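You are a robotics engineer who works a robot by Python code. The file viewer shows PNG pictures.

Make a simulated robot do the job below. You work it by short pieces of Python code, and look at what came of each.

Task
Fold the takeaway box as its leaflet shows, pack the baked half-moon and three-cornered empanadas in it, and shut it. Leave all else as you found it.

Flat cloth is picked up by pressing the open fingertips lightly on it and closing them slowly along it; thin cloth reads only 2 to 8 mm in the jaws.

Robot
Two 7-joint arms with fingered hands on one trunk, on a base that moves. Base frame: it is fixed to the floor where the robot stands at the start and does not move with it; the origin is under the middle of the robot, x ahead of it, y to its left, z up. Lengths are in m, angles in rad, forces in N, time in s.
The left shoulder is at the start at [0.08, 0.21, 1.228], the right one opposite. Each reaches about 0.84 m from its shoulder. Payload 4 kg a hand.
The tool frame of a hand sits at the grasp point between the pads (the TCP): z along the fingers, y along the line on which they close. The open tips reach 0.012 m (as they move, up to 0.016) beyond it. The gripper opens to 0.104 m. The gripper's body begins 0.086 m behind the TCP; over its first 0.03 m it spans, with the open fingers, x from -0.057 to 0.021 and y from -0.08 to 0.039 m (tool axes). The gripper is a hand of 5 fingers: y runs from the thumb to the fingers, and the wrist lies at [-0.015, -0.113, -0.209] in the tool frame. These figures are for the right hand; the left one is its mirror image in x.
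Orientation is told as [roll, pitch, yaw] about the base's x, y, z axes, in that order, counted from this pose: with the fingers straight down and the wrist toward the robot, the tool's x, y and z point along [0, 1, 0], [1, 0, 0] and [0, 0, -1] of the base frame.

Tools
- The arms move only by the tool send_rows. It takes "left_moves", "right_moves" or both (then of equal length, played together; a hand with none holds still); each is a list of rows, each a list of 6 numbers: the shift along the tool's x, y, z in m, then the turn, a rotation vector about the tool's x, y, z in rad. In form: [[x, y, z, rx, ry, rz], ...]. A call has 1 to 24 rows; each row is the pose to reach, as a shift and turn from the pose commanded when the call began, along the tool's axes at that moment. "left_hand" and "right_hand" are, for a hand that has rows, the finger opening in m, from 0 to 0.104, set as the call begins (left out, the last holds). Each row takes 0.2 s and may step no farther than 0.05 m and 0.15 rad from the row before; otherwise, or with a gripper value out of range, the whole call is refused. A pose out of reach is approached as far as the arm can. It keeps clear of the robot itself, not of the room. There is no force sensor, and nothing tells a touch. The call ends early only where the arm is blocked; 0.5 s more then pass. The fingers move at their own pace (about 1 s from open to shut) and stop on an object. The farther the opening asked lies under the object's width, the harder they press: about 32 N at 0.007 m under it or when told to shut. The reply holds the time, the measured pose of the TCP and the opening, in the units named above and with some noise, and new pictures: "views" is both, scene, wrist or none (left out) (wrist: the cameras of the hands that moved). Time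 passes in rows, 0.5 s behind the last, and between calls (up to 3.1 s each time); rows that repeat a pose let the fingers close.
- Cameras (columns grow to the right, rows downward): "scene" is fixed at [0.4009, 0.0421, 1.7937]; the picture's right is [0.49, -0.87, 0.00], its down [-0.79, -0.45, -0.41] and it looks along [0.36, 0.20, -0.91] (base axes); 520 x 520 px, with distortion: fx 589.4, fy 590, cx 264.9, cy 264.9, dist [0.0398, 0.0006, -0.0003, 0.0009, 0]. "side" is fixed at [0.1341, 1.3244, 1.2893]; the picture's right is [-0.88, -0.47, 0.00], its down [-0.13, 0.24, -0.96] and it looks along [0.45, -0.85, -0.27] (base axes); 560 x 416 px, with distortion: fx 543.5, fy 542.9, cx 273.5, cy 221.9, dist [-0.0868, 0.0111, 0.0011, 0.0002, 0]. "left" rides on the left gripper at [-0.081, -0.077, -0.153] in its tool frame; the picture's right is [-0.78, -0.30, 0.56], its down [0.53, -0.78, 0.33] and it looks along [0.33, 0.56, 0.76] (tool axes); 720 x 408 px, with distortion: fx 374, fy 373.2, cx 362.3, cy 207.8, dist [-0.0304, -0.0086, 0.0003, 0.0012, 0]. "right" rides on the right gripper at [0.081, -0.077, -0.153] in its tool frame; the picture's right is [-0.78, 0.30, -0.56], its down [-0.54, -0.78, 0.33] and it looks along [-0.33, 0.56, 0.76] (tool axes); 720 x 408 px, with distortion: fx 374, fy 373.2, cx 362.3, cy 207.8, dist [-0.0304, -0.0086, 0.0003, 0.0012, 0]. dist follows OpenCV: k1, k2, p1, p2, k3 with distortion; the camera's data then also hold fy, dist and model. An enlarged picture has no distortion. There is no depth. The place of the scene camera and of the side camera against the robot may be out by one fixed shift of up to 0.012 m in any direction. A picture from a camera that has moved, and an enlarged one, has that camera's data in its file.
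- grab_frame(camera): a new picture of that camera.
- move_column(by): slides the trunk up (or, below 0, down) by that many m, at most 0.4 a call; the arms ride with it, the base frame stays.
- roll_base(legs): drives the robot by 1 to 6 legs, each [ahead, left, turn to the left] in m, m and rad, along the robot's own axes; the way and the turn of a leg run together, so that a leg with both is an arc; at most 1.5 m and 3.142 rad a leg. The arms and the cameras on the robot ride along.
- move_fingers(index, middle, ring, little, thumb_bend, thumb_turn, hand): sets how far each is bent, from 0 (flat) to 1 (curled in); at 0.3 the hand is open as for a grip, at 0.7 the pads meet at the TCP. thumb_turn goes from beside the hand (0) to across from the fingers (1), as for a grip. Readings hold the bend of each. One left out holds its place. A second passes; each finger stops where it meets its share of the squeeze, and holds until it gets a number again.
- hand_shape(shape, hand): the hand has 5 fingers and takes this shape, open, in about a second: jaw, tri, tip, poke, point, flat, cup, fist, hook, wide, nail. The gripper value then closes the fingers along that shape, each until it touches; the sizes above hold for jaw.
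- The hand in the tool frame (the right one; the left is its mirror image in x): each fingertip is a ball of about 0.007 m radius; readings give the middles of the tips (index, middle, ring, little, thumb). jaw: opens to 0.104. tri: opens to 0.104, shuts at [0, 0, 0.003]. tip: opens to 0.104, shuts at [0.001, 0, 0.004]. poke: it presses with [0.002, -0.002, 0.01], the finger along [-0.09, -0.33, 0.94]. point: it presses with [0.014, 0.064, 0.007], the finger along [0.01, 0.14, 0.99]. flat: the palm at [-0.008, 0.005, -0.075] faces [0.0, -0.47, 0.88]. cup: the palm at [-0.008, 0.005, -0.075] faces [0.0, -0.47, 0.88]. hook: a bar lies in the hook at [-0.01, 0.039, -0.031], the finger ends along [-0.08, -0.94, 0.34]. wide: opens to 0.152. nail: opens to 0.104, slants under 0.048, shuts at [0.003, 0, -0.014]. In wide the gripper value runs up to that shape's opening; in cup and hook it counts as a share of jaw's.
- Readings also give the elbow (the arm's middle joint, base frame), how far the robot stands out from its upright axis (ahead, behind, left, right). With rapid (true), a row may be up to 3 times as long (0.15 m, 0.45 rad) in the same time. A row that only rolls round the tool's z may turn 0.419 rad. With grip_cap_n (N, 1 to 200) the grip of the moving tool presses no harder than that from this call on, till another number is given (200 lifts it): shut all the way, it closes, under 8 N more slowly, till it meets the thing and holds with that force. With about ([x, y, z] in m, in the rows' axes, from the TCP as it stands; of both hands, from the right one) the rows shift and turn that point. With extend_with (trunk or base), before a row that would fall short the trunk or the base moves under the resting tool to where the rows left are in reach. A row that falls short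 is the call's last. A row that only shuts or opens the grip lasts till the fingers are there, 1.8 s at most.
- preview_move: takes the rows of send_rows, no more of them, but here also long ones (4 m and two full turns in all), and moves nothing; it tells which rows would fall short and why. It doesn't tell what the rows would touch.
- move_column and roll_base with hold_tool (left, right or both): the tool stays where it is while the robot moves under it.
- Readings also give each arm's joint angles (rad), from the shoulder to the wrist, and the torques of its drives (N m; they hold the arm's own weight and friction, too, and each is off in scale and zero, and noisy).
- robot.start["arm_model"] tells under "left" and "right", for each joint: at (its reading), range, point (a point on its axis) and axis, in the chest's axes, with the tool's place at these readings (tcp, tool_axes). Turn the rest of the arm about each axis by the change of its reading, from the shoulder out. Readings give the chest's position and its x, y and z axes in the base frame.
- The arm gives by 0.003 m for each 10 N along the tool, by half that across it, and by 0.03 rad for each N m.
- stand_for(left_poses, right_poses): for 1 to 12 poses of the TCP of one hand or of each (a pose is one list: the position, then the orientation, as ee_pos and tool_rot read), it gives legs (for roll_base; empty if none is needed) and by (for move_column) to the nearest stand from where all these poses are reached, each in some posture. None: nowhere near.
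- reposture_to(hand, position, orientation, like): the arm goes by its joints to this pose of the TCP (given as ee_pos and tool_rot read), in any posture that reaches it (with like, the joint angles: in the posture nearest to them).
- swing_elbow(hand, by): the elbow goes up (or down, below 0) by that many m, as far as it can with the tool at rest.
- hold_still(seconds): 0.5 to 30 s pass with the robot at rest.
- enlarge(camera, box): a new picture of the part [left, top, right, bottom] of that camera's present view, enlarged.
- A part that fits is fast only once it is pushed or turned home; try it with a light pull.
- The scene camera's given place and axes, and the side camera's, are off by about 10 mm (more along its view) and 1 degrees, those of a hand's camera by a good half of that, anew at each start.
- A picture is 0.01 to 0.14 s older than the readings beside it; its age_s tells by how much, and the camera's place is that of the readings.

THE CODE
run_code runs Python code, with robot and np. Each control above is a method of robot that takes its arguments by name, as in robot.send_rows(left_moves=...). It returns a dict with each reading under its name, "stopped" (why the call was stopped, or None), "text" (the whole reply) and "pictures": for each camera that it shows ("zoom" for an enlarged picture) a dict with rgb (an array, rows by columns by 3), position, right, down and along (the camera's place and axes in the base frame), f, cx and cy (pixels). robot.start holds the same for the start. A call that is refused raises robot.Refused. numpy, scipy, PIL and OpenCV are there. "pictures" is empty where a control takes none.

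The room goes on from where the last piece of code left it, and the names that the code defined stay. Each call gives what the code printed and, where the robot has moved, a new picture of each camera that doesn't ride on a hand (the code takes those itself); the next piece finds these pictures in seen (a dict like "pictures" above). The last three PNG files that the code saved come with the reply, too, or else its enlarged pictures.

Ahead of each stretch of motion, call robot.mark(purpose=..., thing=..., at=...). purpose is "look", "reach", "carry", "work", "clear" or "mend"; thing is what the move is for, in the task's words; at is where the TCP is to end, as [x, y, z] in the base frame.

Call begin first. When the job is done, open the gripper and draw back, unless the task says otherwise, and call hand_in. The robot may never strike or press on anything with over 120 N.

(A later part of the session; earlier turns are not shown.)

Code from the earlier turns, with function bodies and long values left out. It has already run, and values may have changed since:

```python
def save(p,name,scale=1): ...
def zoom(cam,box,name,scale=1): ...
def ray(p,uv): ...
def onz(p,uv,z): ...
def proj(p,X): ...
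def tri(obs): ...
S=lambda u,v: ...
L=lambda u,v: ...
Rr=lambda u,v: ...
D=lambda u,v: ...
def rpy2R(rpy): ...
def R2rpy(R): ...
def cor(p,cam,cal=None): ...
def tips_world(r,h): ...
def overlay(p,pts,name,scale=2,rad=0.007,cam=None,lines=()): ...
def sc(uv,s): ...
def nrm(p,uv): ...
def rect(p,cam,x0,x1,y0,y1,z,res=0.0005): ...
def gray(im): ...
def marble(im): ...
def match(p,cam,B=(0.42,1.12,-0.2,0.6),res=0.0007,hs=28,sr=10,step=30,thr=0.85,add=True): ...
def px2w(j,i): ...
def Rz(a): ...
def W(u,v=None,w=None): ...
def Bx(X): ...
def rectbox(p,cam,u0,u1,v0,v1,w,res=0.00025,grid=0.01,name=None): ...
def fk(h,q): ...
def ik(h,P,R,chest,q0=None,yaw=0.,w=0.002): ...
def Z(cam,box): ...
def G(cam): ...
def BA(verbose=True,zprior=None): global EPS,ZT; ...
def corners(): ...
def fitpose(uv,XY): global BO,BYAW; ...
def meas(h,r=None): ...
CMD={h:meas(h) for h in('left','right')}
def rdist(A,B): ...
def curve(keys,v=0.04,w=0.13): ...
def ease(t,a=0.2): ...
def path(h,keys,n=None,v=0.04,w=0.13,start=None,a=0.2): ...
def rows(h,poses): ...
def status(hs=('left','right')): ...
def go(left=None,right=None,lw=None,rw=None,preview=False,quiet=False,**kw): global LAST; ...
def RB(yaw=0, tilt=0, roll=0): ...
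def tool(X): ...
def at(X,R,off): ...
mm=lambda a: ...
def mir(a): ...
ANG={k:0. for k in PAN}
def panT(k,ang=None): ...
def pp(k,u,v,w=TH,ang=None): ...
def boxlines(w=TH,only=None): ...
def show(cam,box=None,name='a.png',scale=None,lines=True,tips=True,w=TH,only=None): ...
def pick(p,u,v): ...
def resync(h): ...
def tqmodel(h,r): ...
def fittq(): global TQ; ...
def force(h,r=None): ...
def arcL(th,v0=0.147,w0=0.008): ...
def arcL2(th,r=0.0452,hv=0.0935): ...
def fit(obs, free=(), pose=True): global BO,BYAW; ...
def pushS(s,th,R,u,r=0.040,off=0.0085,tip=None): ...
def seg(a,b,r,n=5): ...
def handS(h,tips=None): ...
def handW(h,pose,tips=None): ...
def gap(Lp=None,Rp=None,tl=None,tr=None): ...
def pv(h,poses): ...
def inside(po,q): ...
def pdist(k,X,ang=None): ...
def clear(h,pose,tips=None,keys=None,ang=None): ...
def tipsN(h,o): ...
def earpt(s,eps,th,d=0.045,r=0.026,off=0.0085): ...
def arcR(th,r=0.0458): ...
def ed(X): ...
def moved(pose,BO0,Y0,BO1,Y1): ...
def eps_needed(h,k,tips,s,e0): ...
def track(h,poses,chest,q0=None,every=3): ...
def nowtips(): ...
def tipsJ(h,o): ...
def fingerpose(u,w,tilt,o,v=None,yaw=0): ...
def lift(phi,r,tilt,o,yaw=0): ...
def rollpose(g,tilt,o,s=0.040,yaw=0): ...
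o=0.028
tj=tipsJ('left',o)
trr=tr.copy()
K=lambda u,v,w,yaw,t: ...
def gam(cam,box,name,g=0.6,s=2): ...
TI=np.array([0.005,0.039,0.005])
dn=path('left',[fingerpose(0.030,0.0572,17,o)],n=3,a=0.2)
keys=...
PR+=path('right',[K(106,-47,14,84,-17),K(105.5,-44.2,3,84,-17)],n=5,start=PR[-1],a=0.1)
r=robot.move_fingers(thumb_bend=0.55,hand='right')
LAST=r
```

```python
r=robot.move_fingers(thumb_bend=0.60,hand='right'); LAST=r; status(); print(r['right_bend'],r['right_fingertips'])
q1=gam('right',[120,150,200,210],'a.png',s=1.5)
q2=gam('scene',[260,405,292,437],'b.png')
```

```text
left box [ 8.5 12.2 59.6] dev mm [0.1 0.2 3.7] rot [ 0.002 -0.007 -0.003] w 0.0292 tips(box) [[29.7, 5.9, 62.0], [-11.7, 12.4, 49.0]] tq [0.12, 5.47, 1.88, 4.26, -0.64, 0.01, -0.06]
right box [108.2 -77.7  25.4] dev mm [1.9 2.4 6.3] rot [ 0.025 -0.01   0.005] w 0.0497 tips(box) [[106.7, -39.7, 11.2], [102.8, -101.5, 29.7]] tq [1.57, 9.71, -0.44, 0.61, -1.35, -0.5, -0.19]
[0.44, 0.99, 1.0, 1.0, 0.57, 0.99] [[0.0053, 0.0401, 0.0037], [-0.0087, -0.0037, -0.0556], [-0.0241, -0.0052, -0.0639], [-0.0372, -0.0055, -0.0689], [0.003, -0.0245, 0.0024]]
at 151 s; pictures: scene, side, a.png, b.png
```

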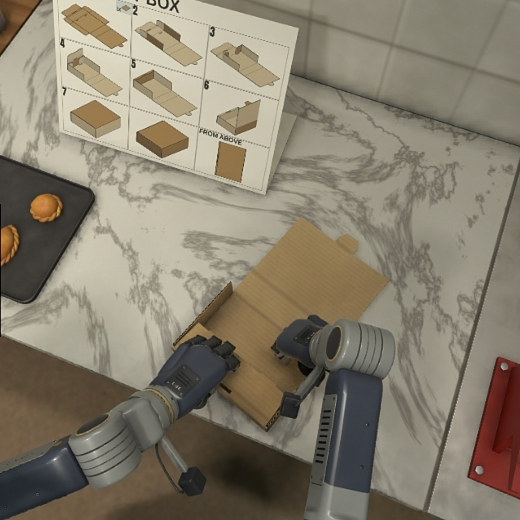

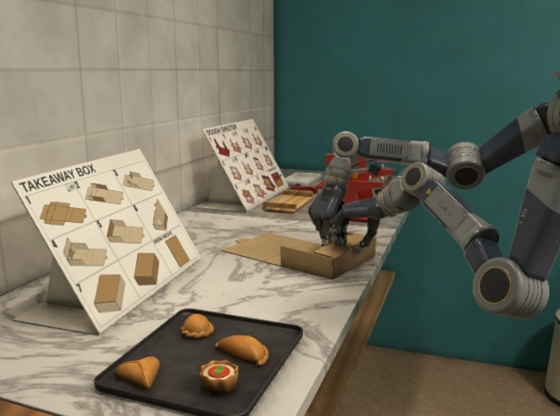

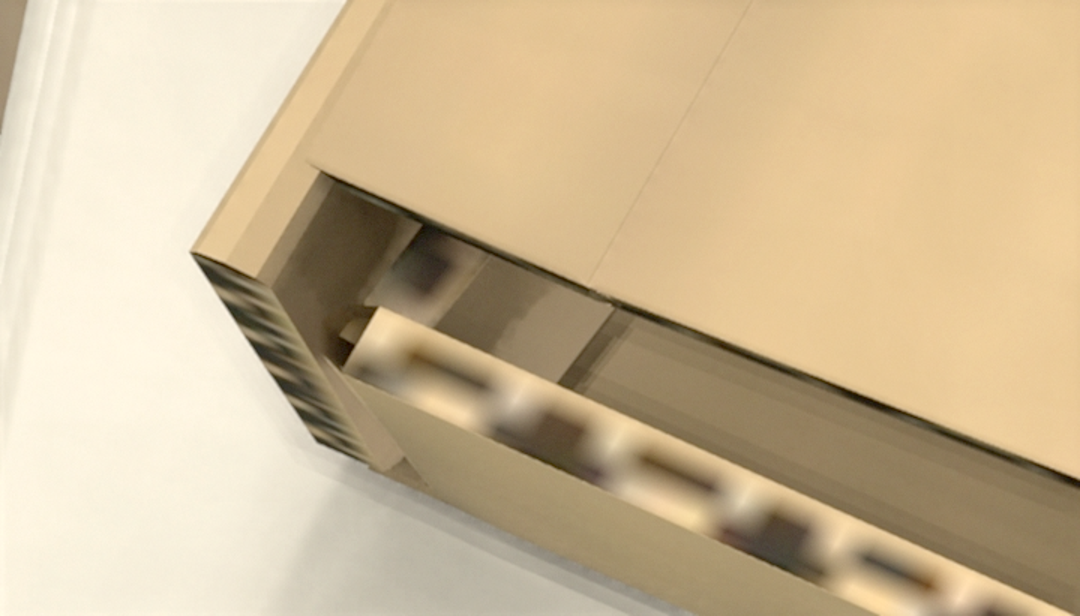

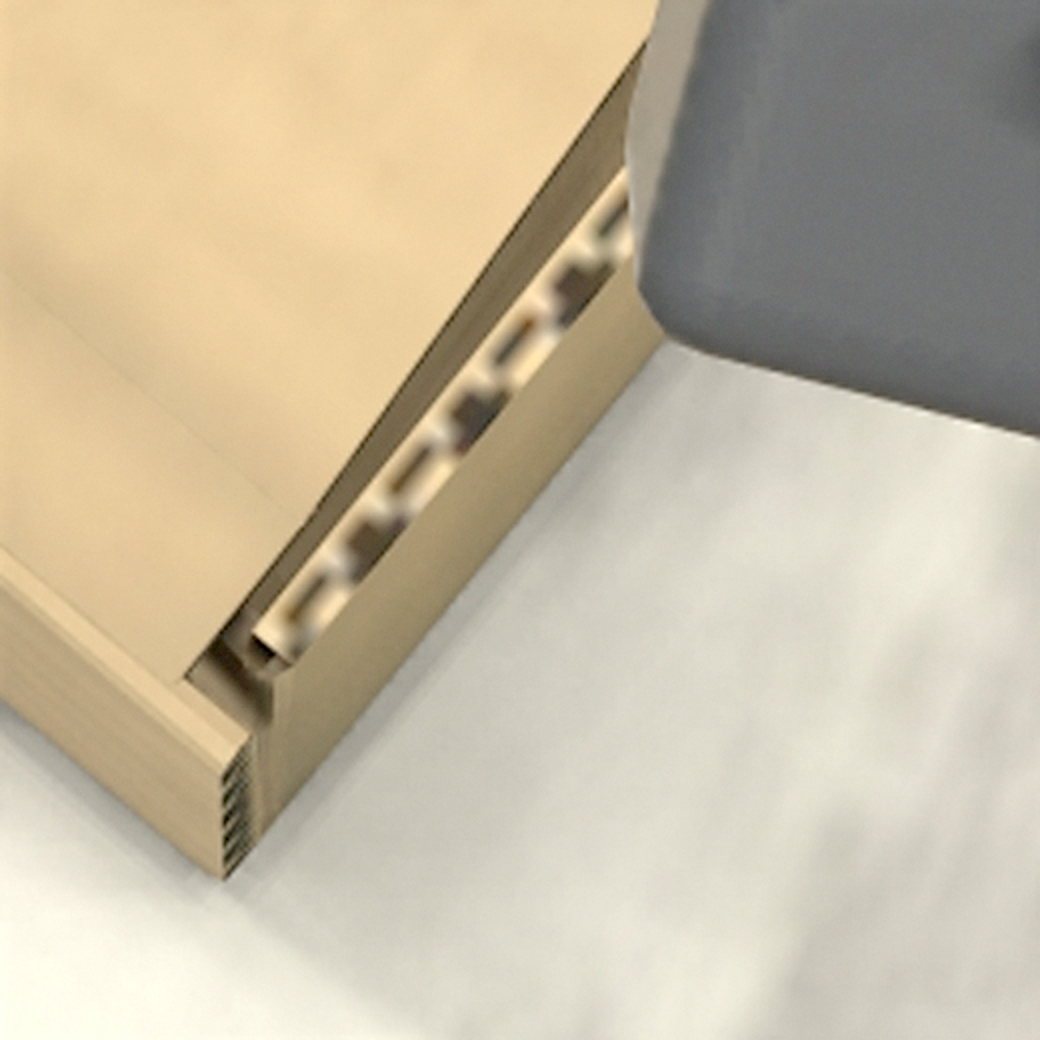

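```python
p4=show('scene',[160,200,410,450],'a.png',lines=False,tips=False)
p5=show('side',[270,225,390,290],'b.png',lines=False,tips=False)
```

```text
at 151 s; pictures: a.png, b.png
```

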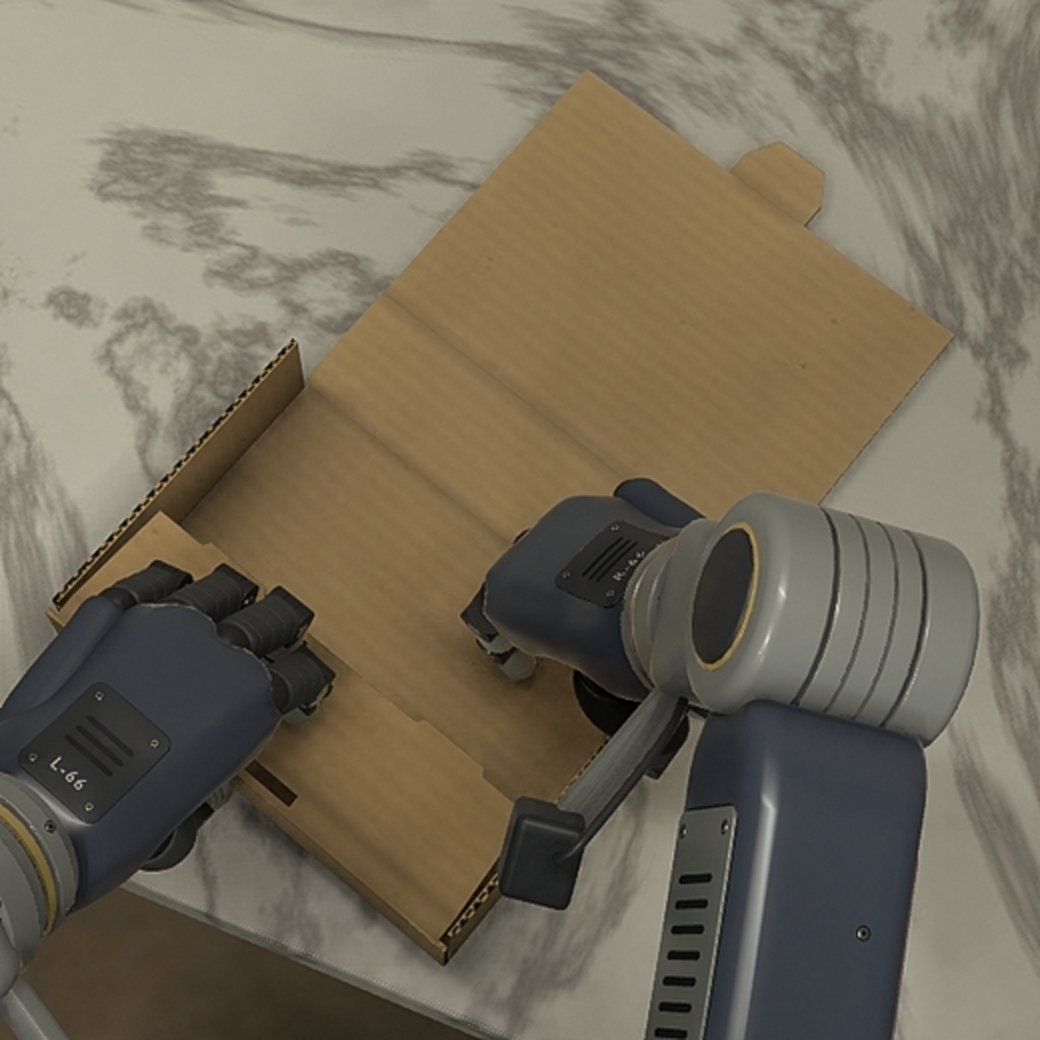

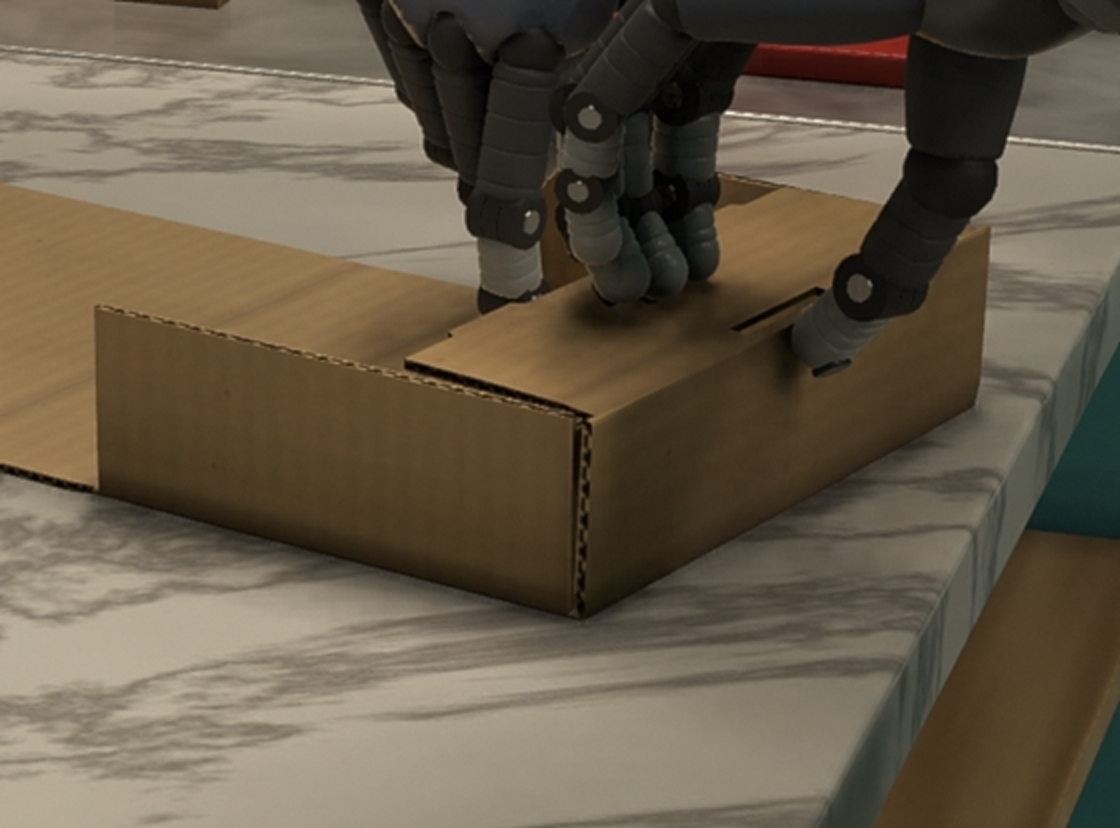

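```python
ANG.update(eR=99,eL=98,inner=1)
fit([(p4,{'lidL':(588,70),'lidR':(953,336),'sLb':(297,341),'bL':(306,388),'sLf':(59,608),'innerL':(161,511,0),'sRf':(443,935),'frontR':(440,950,0)}),(p5,{'innerL':(404,362,0),'sLb':(94,309,0),'frontR':(990,228,0)})],free=('sL','sR','strip','front'))
VH=0.008
keys=[fingerpose(0.0315,0.047,13,o),fingerpose(0.0325,0.034,8,o)]
P=path('left',keys,n=8,a=0.15)
print(gap(P,None,tj))
robot.mark(purpose='work',thing='inner wall of the box (fold down over the ears)',at=[float(x) for x in P[-1][0]])
r=go(left=P)
print(force('left'),force('right'))
ANG.update(strip=90,inner=35)
p1=show('scene',[130,270,330,470],'a.png')
p2=show('side',[290,215,390,290],'b.png',lines=False,tips=False)
p3=show('right',None,'c.png')
```

```text
box [0.5313 0.1793 0.8497] -9.59 {'sL': np.float64(88.3), 'sR': np.float64(90.3), 'eL': 98, 'eR': 99, 'front': np.float64(89.0), 'strip': np.float64(89.9), 'inner': 1} res {'lidL': 1.3, 'lidR': 0.7, 'sLb': 0.5, 'bL': 1.6, 'sLf': 1.6, 'innerL': 0.5, 'sRf': 0.6, 'frontR': 0.5}
[60. 59. 58. 56. 55. 54. 53. 53.]
left box [12.6  8.5 40.7] dev mm [1.7 0.2 4.6] rot [ 0.003 -0.012 -0.004] w 0.03 tips(box) [[33.9, 2.2, 39.8], [-8.9, 8.5, 34.0]] tq [-0.35, 4.82, 0.97, 3.07, 0.21, -0.05, -0.02]
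right box [107.5 -85.9  26.3] dev mm [1.1 0.6 7.2] rot [ 0.017 -0.009  0.   ] w 0.045 tips(box) [[104.8, -49.4, 11.2], [103.3, -107.9, 29.9]] tq [-1.46, 7.53, -0.47, 1.72, 0.08, -0.37, -0.01]
[0.2 0.2 7.5] [ 1.8 -1.3 12.9]
at 153 s; pictures: scene, side, a.png, b.png, c.png
```

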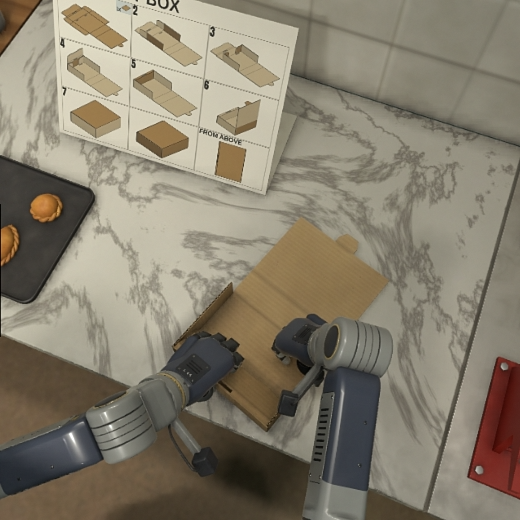

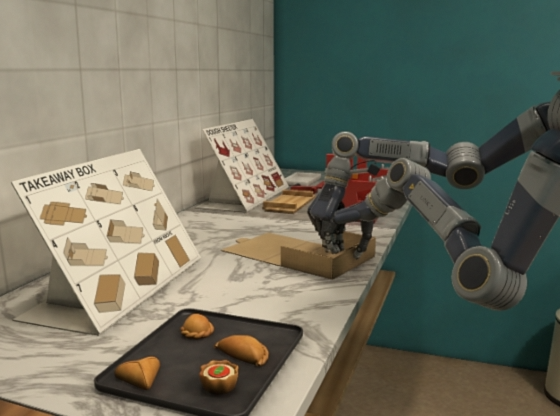

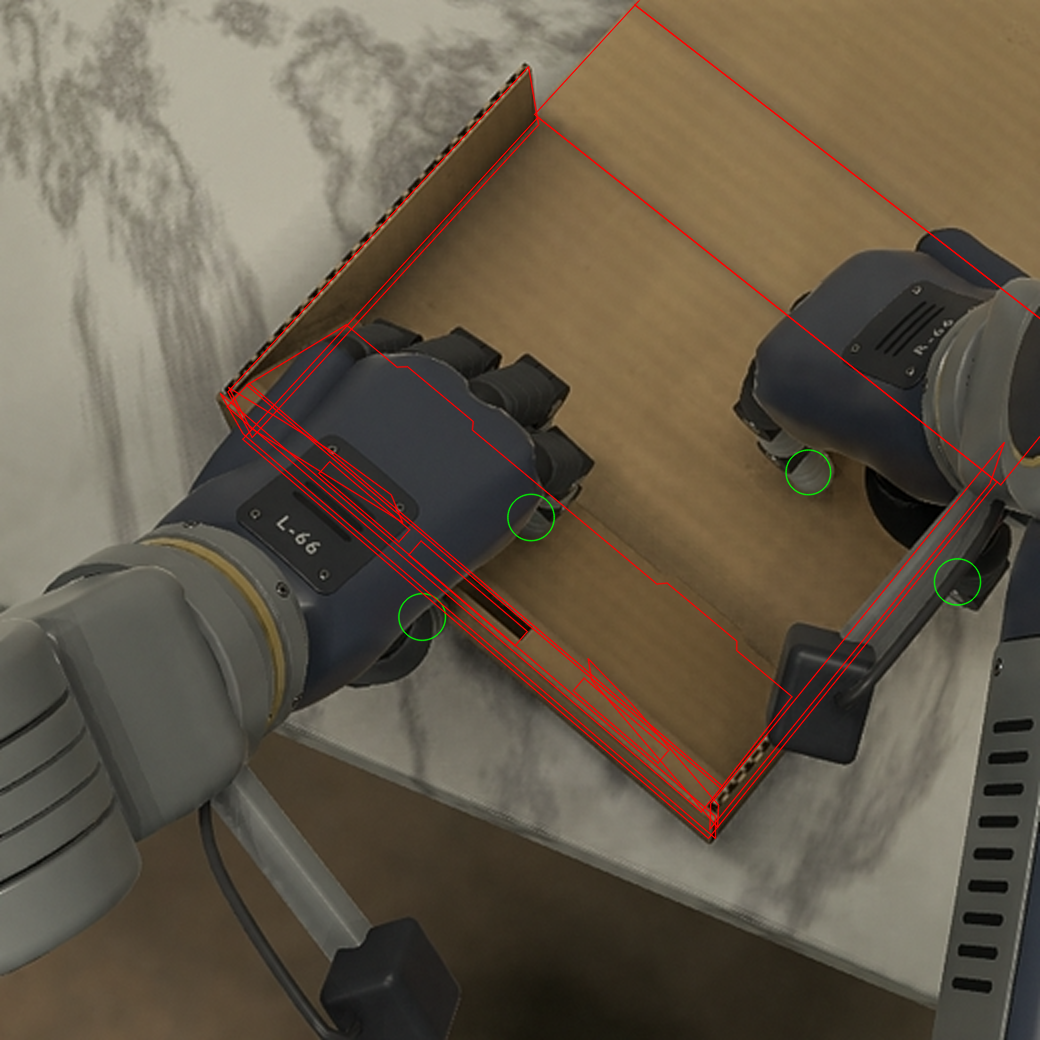

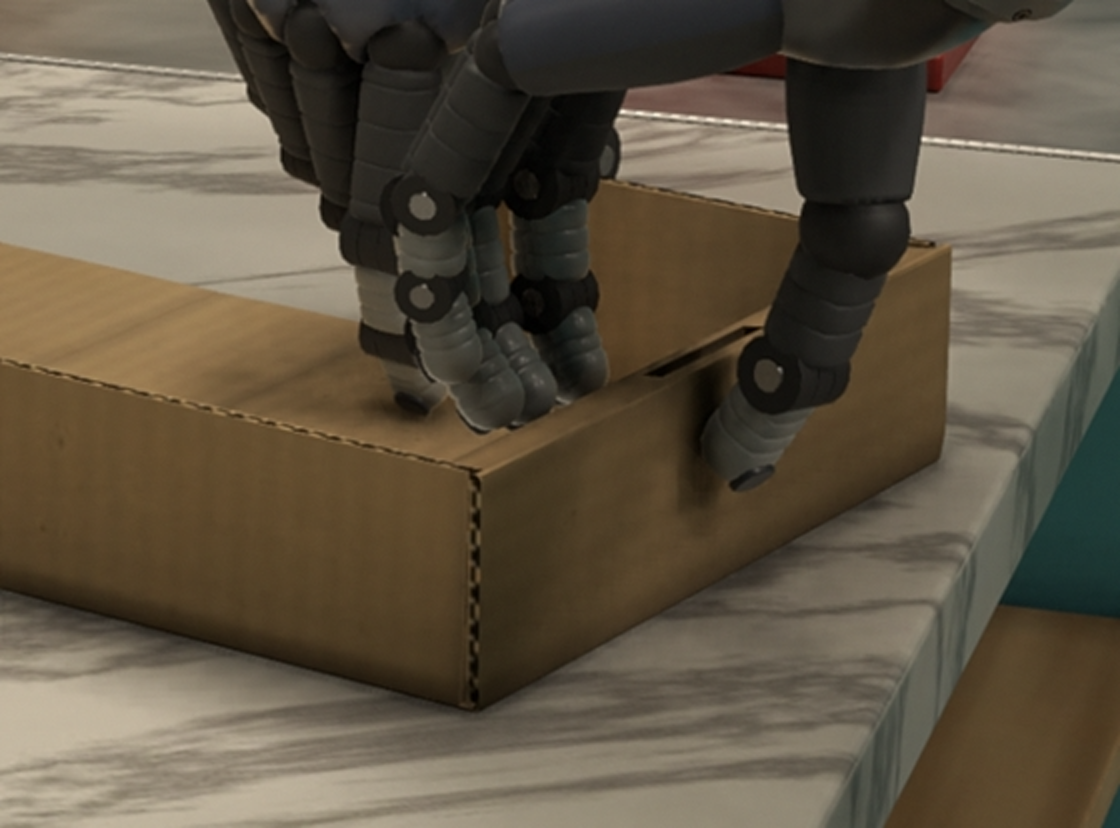

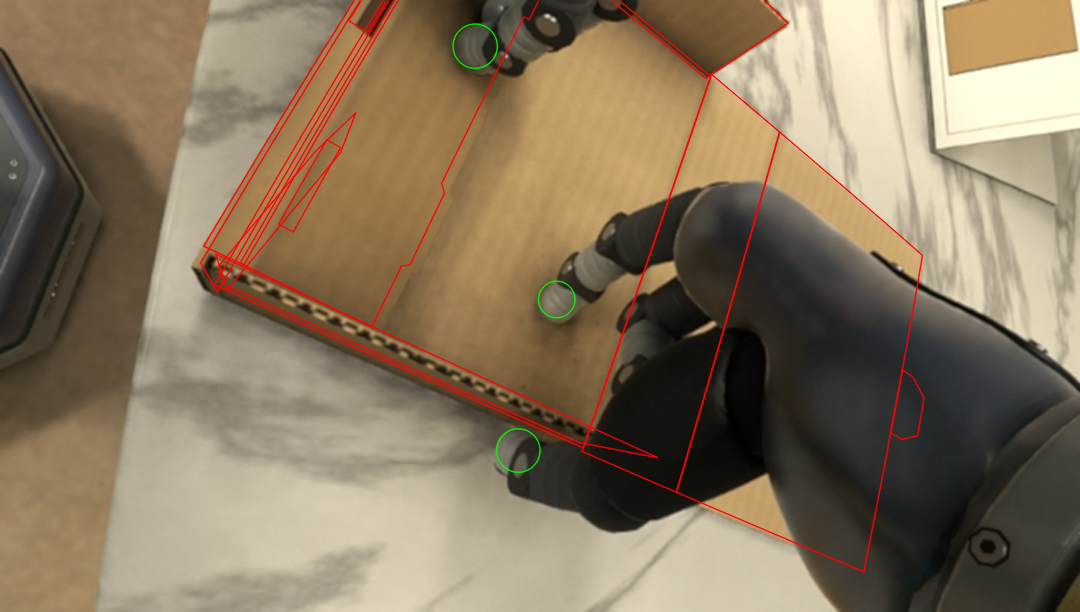

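```python
P=path('left',[fingerpose(0.0325,0.0165,2,o)],n=5,a=0.15)
robot.mark(purpose='work',thing='inner wall of the box (fold down over the ears)',at=[float(x) for x in P[-1][0]])
r=go(left=P)
print(force('left'),force('right'), nowtips()['left'])
ANG.update(strip=95,inner=55)
p1=show('scene',[160,330,290,440],'a.png',only=['inner','strip','front','base'])
p3=show('right',[100,0,420,240],'b.png',only=['inner','strip','front','base'])
p2=show('right',[100,0,420,240],'c.png',lines=False,tips=False)
```

```text
left box [12.9  8.8 24.5] dev mm [1.7 0.6 3.7] rot [ 0.004 -0.003 -0.004] w 0.0278 tips(box) [[33.9, 2.6, 21.2], [-9.4, 8.0, 20.9]] tq [-0.61, 5.87, 1.34, 4.15, 0.18, 0.01, 0.01]
right box [107.2 -86.4  26. ] dev mm [0.7 0.2 6.9] rot [ 0.017 -0.01   0.002] w 0.0455 tips(box) [[103.4, -49.7, 10.7], [103.0, -108.4, 29.6]] tq [-1.8, 7.87, -0.39, 1.89, 0.09, -0.04, -0.07]
[ 1.9 -0.1  4.5] [ 0.5 -2.1 13.2] [[-0.0058  0.0213  0.0043]
 [ 0.0104  0.0216  0.0043]
 [ 0.0287  0.0217  0.0003]
 [ 0.0433  0.0248 -0.0126]
 [-0.0008 -0.0211  0.0028]]
at 155 s; pictures: scene, side, a.png, b.png, c.png
```

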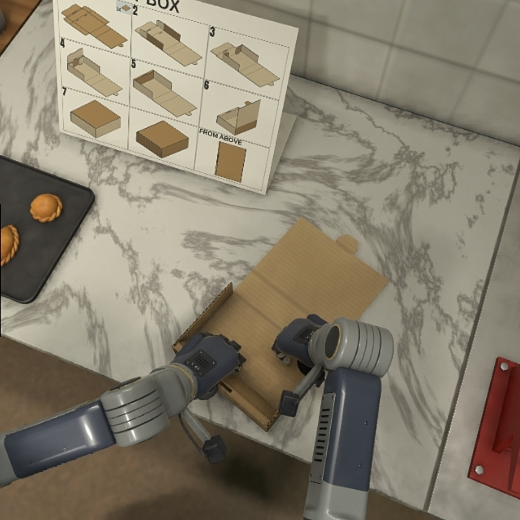

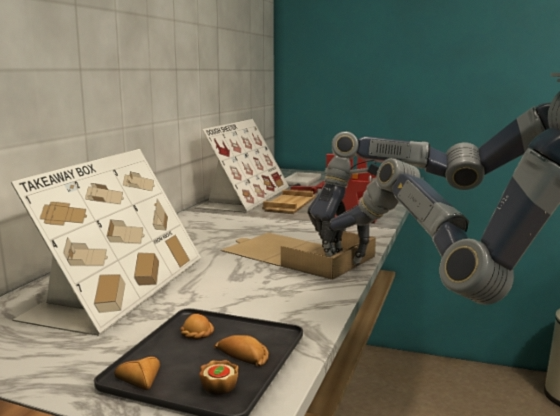

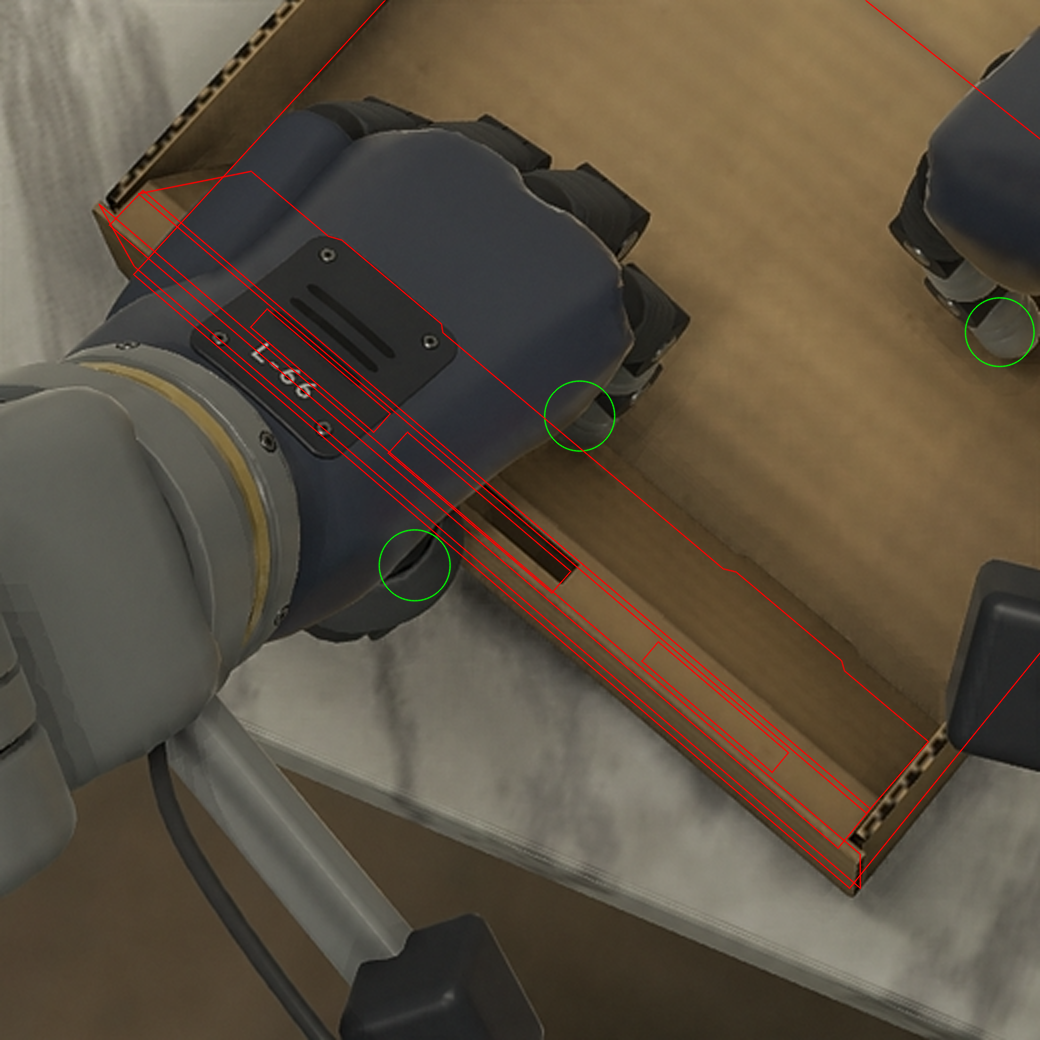

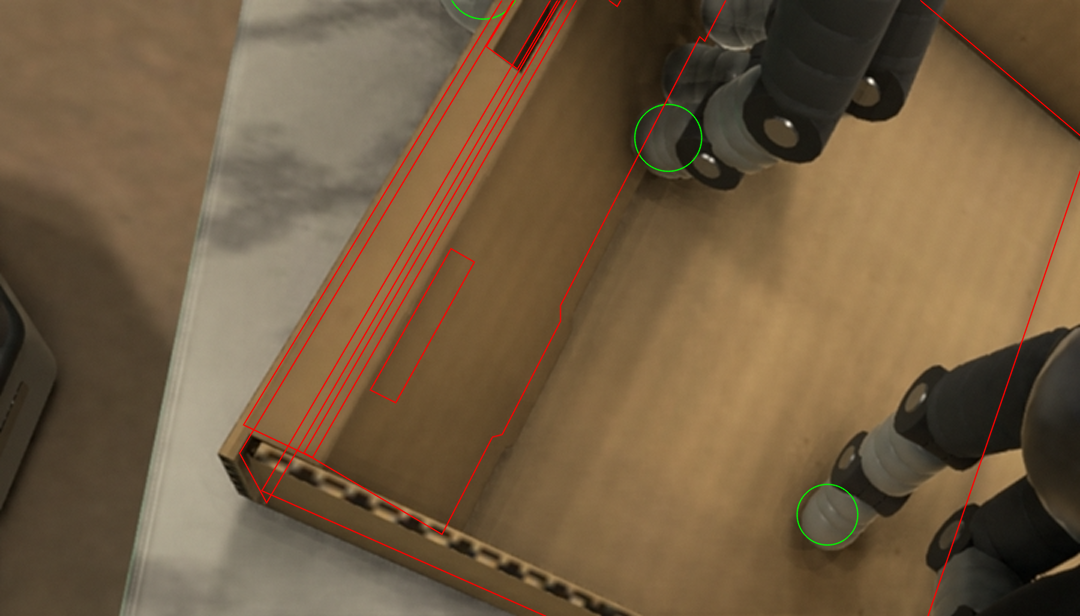

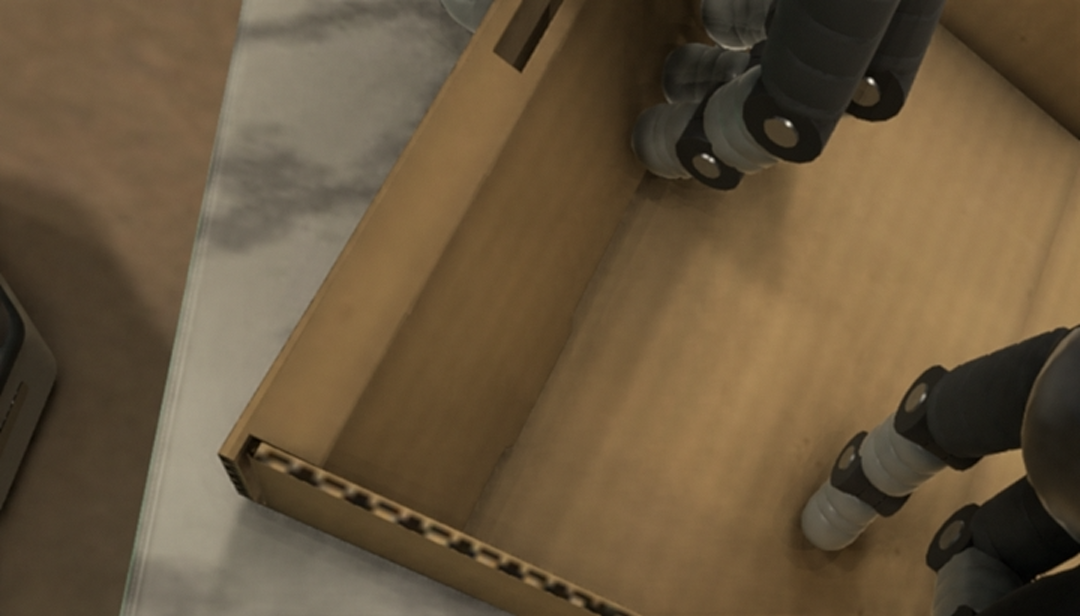

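```python
tgt=(W(0.0042,0.008,0.0235),RB(0,0))
P=path('left',[tgt],n=2,a=0)+[tgt]*3
robot.mark(purpose='work',thing='inner wall of the box (press out against the ears)',at=[float(x) for x in tgt[0]])
r=go(left=P,lw=0.004,grip_cap_n=26)
print(r['text'][:300])
print(force('left'),force('right'), nowtips()['left'])
ANG.update(strip=90,inner=90)
p1=show('scene',[160,330,290,440],'a.png',only=['inner','strip','front','base'])
p2=gam('right',[100,0,420,240],'b.png',s=1.5)
p3=show('side',[290,215,390,290],'c.png',lines=False,tips=False)
```

```text
left box [ 2.3 10.1 21.7] dev mm [-1.5  2.4 -1.8] rot [ 0.005  0.007 -0.004] w 0.0141 tips(box) [[13.3, 4.8, 19.2], [-7.7, 10.6, 20.0]] tq [-0.93, 10.44, 3.53, 7.21, -0.6, 2.16, 0.16]
right box [108.9 -84.6  26.9] dev mm [2.7 1.7 7.8] rot [ 0.017 -0.012 -0.002] w 0.0454 tips(box) [[105.3, -47.9, 11.6], [104.6, -106.5, 30.5]] tq [-1.63, 6.8, -0.73, 1.56, 0.19, -0.78, -0.06]
clock: 156.4
left_ee_pos: [0.5353, 0.1889, 0.8714]
left_tool_rot: [0.004, 0.008, -0.171]
left_width: 0.0141
left_shape: jaw
left_bend: [0.69, 0.68, 0.67, 0.68, 0.65, 1.0]
left_fingertips: [[-0.0053, 0.011, 0.0024], [0.0095, 0.0117, 0.0023], [0.0268, 0.0121, -0.0012], [0.0427, 0.0118, -0.0117], [0.00
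[-4.2  2.8 -3.8] [ 3.5 -1.1 13.1] [[-0.0057  0.0113  0.0022]
 [ 0.0107  0.0126  0.0022]
 [ 0.028   0.0127 -0.0008]
 [ 0.0431  0.0122 -0.0118]
 [ 0.0008 -0.0101  0.0012]]
at 156 s; pictures: scene, side, a.png, b.png, c.png
```

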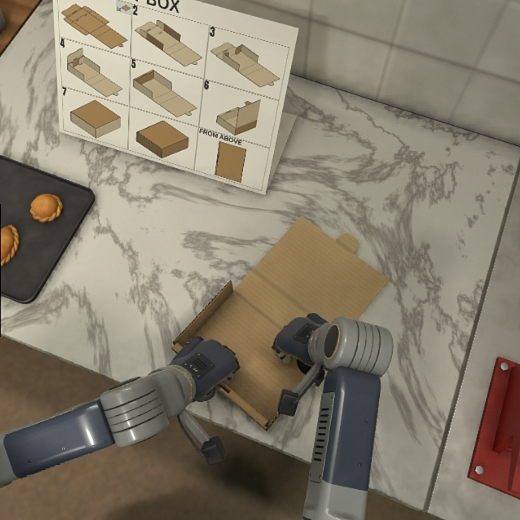

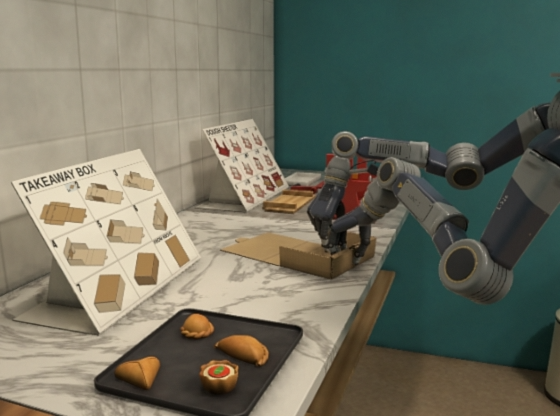

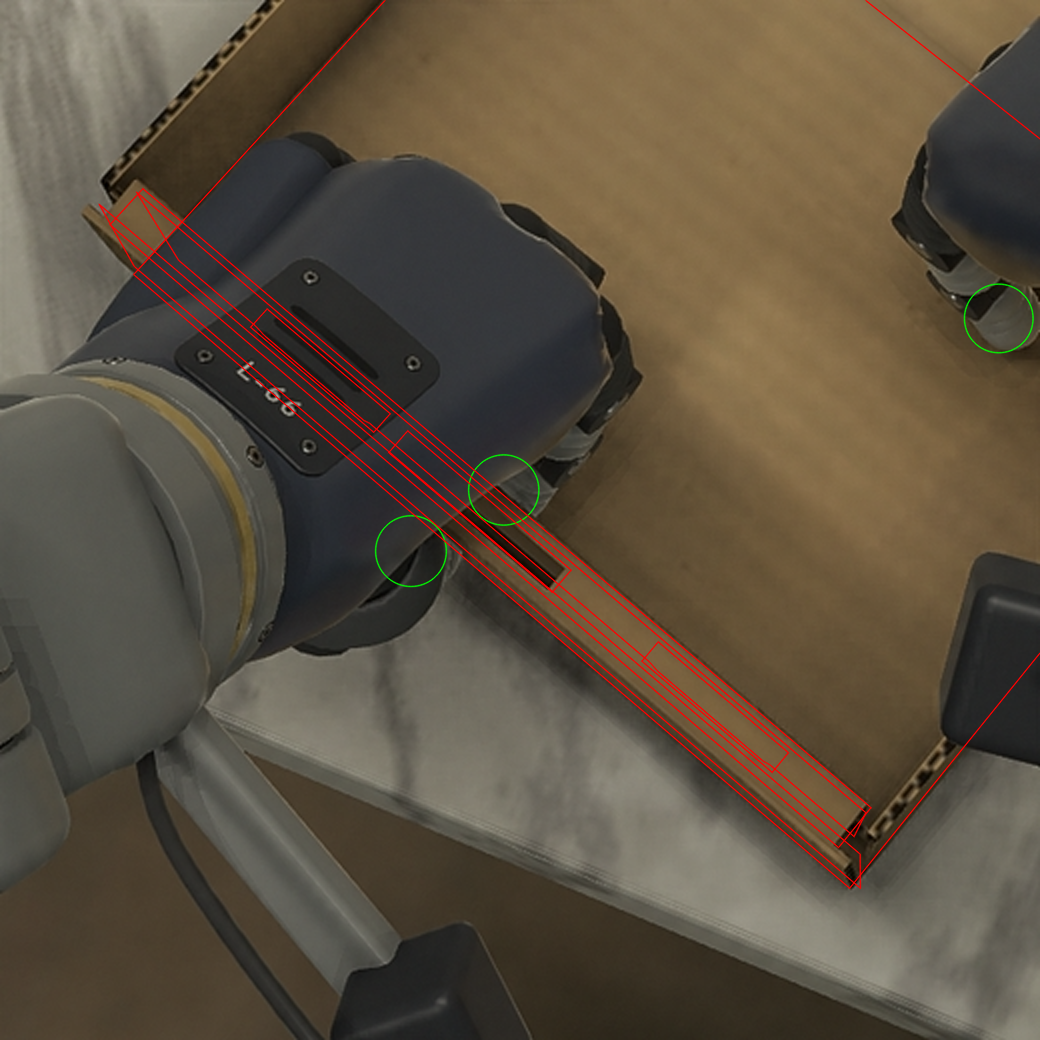

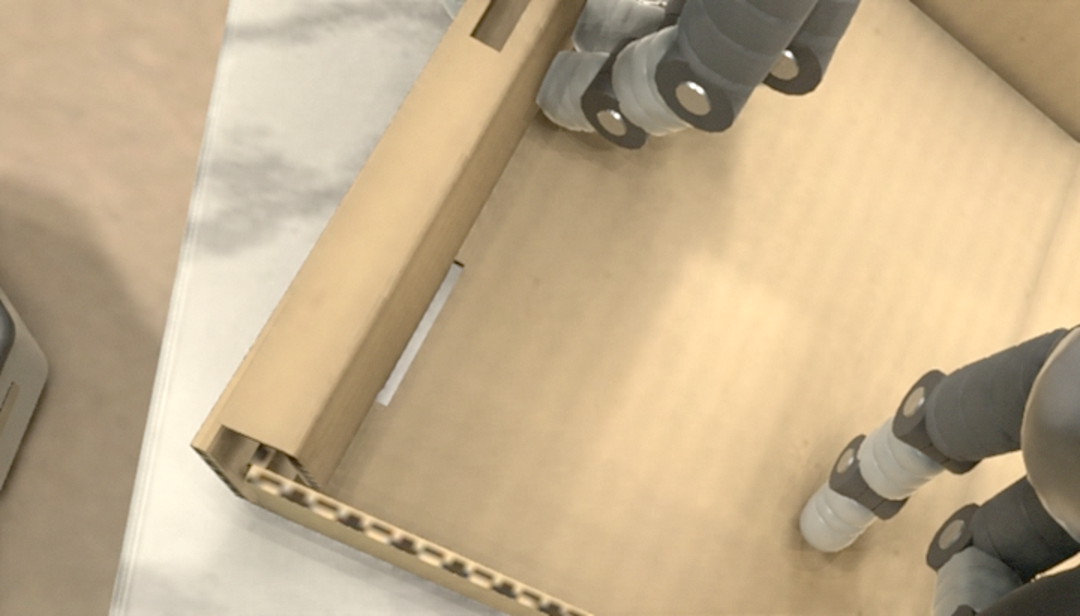

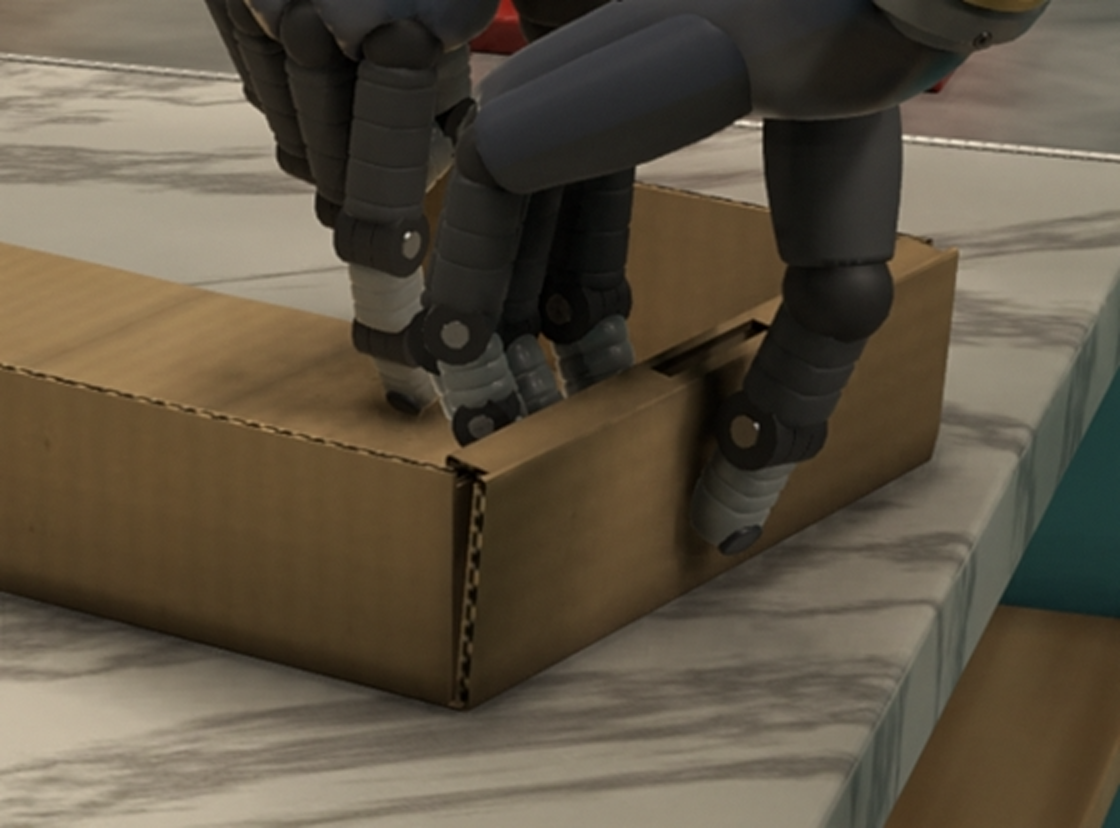

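```python
q1=gam('right',[150,80,270,200],'a.png',s=1.5)
q2=gam('side',[320,240,345,285],'b.png',s=2)
q3=gam('left',[420,130,700,380],'c.png',s=1.5)
```

```text
at 156 s; pictures: a.png, b.png, c.png
```

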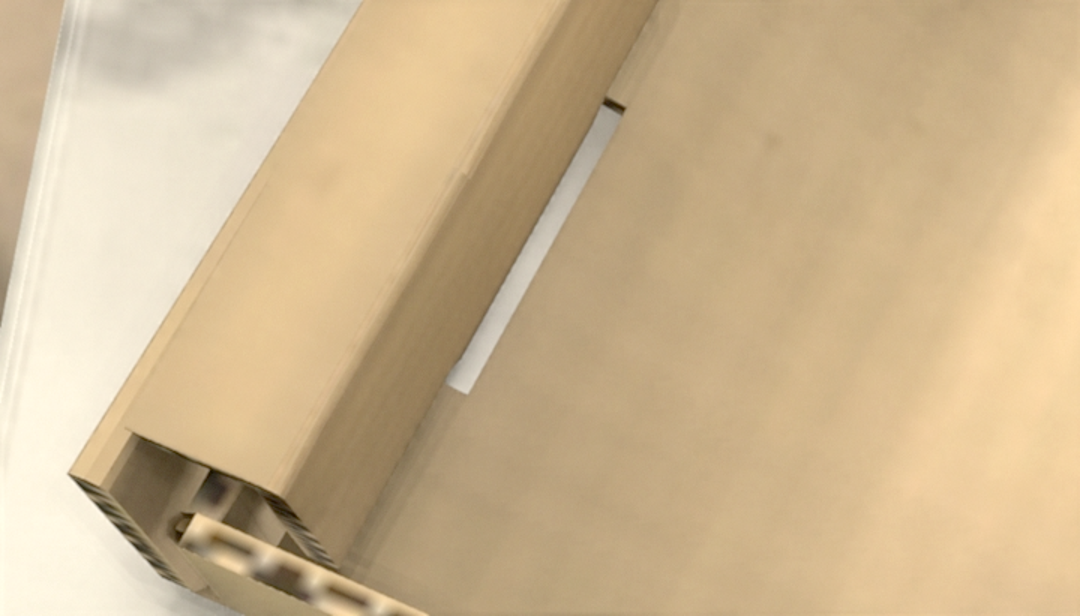

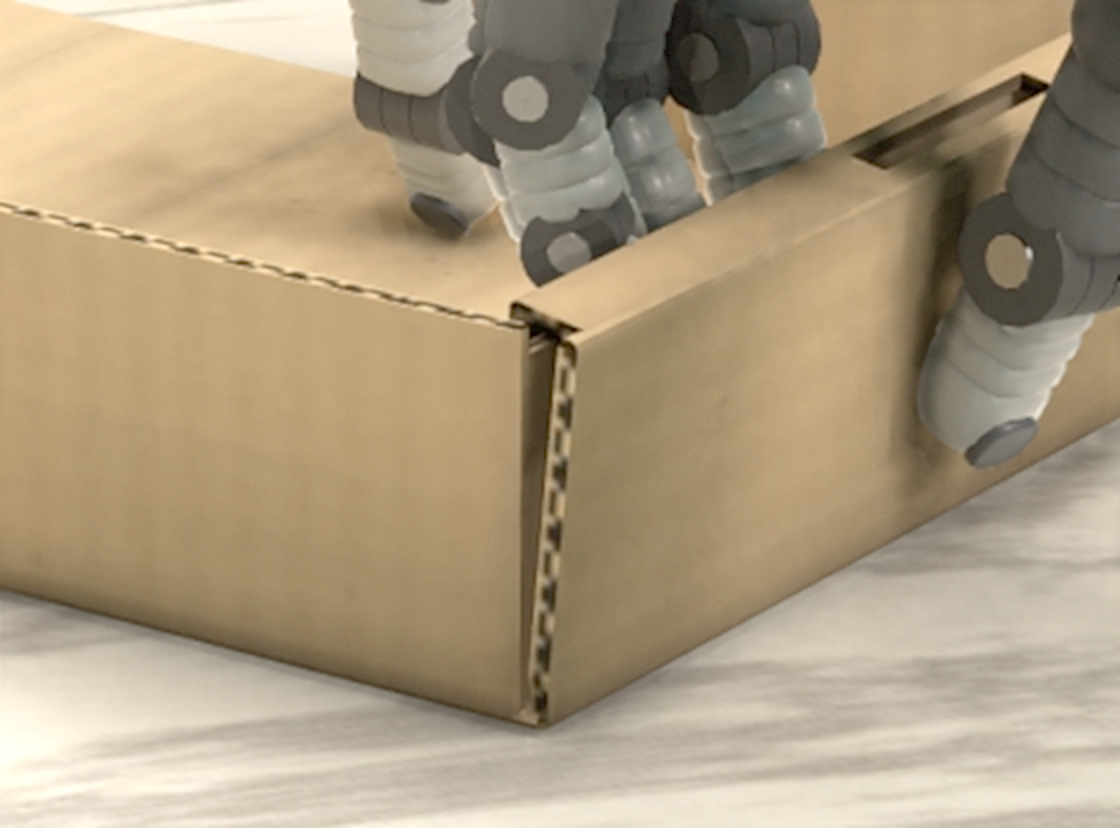

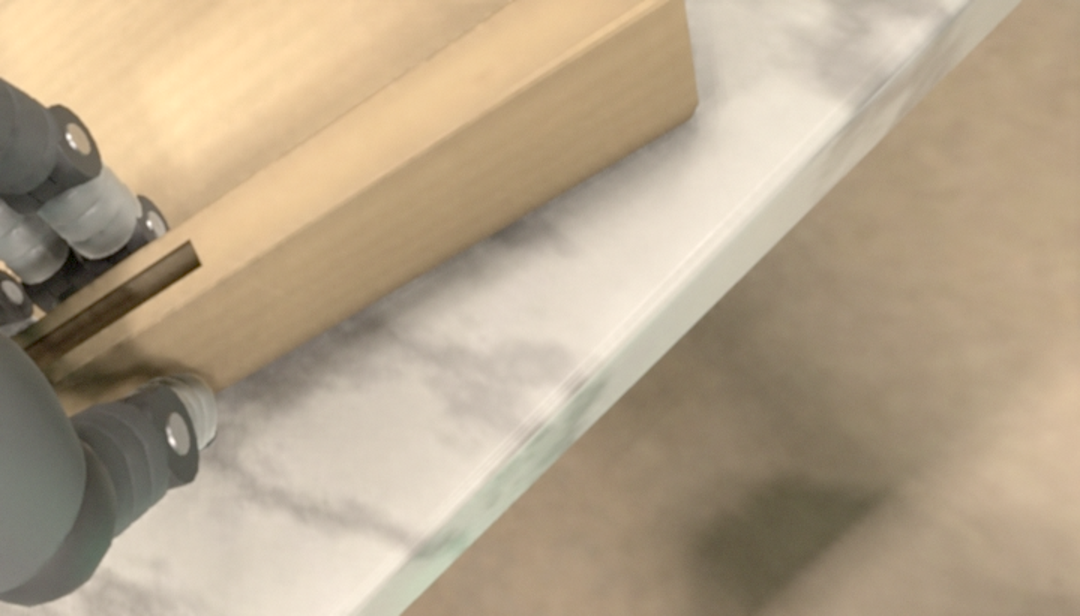

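```python
tgt=(W(0.0065,0.009,0.0115),RB(0,0))
P=path('left',[tgt],n=4,a=0.1)+[tgt]
robot.mark(purpose='work',thing='inner wall of the box (press down till its tabs click in)',at=[float(x) for x in tgt[0]])
r=go(left=P)
print([l for l in r['text'].split('\n') if not l.startswith(('left','right','chest','trunk','robot','stands'))])
print(force('left'),force('right'), nowtips()['left'])
q1=gam('right',[150,80,270,200],'a.png',s=1.5)
q2=gam('side',[320,240,345,285],'b.png',s=2)
p1=show('scene',[160,330,290,440],'c.png',lines=False,tips=False)
```

```text
left box [ 5.6  9.2 21. ] dev mm [-0.8  0.4  9.5] rot [-0.001 -0.005 -0.004] w 0.0131 tips(box) [[16.8, 2.5, 18.9], [-4.4, 9.8, 19.2]] tq [-0.07, 5.31, 1.08, -0.19, -0.58, 0.99, 0.05]
right box [105.7 -83.5  26.9] dev mm [-0.3  3.3  7.8] rot [ 0.018 -0.014 -0.001] w 0.0442 tips(box) [[102.8, -48.4, 11.7], [101.4, -105.5, 30.4]] tq [0.38, 8.35, -0.25, 1.63, -0.45, -0.53, -0.18]
['clock: 157.9']
[-11.    3.1  17.5] [ 1.6  1.9 11.3] [[-0.0064  0.011   0.0022]
 [ 0.0109  0.0111  0.0022]
 [ 0.0283  0.0122 -0.0008]
 [ 0.0436  0.0127 -0.0118]
 [ 0.0003 -0.0094  0.0012]]
at 158 s; pictures: scene, side, a.png, b.png, c.png
```

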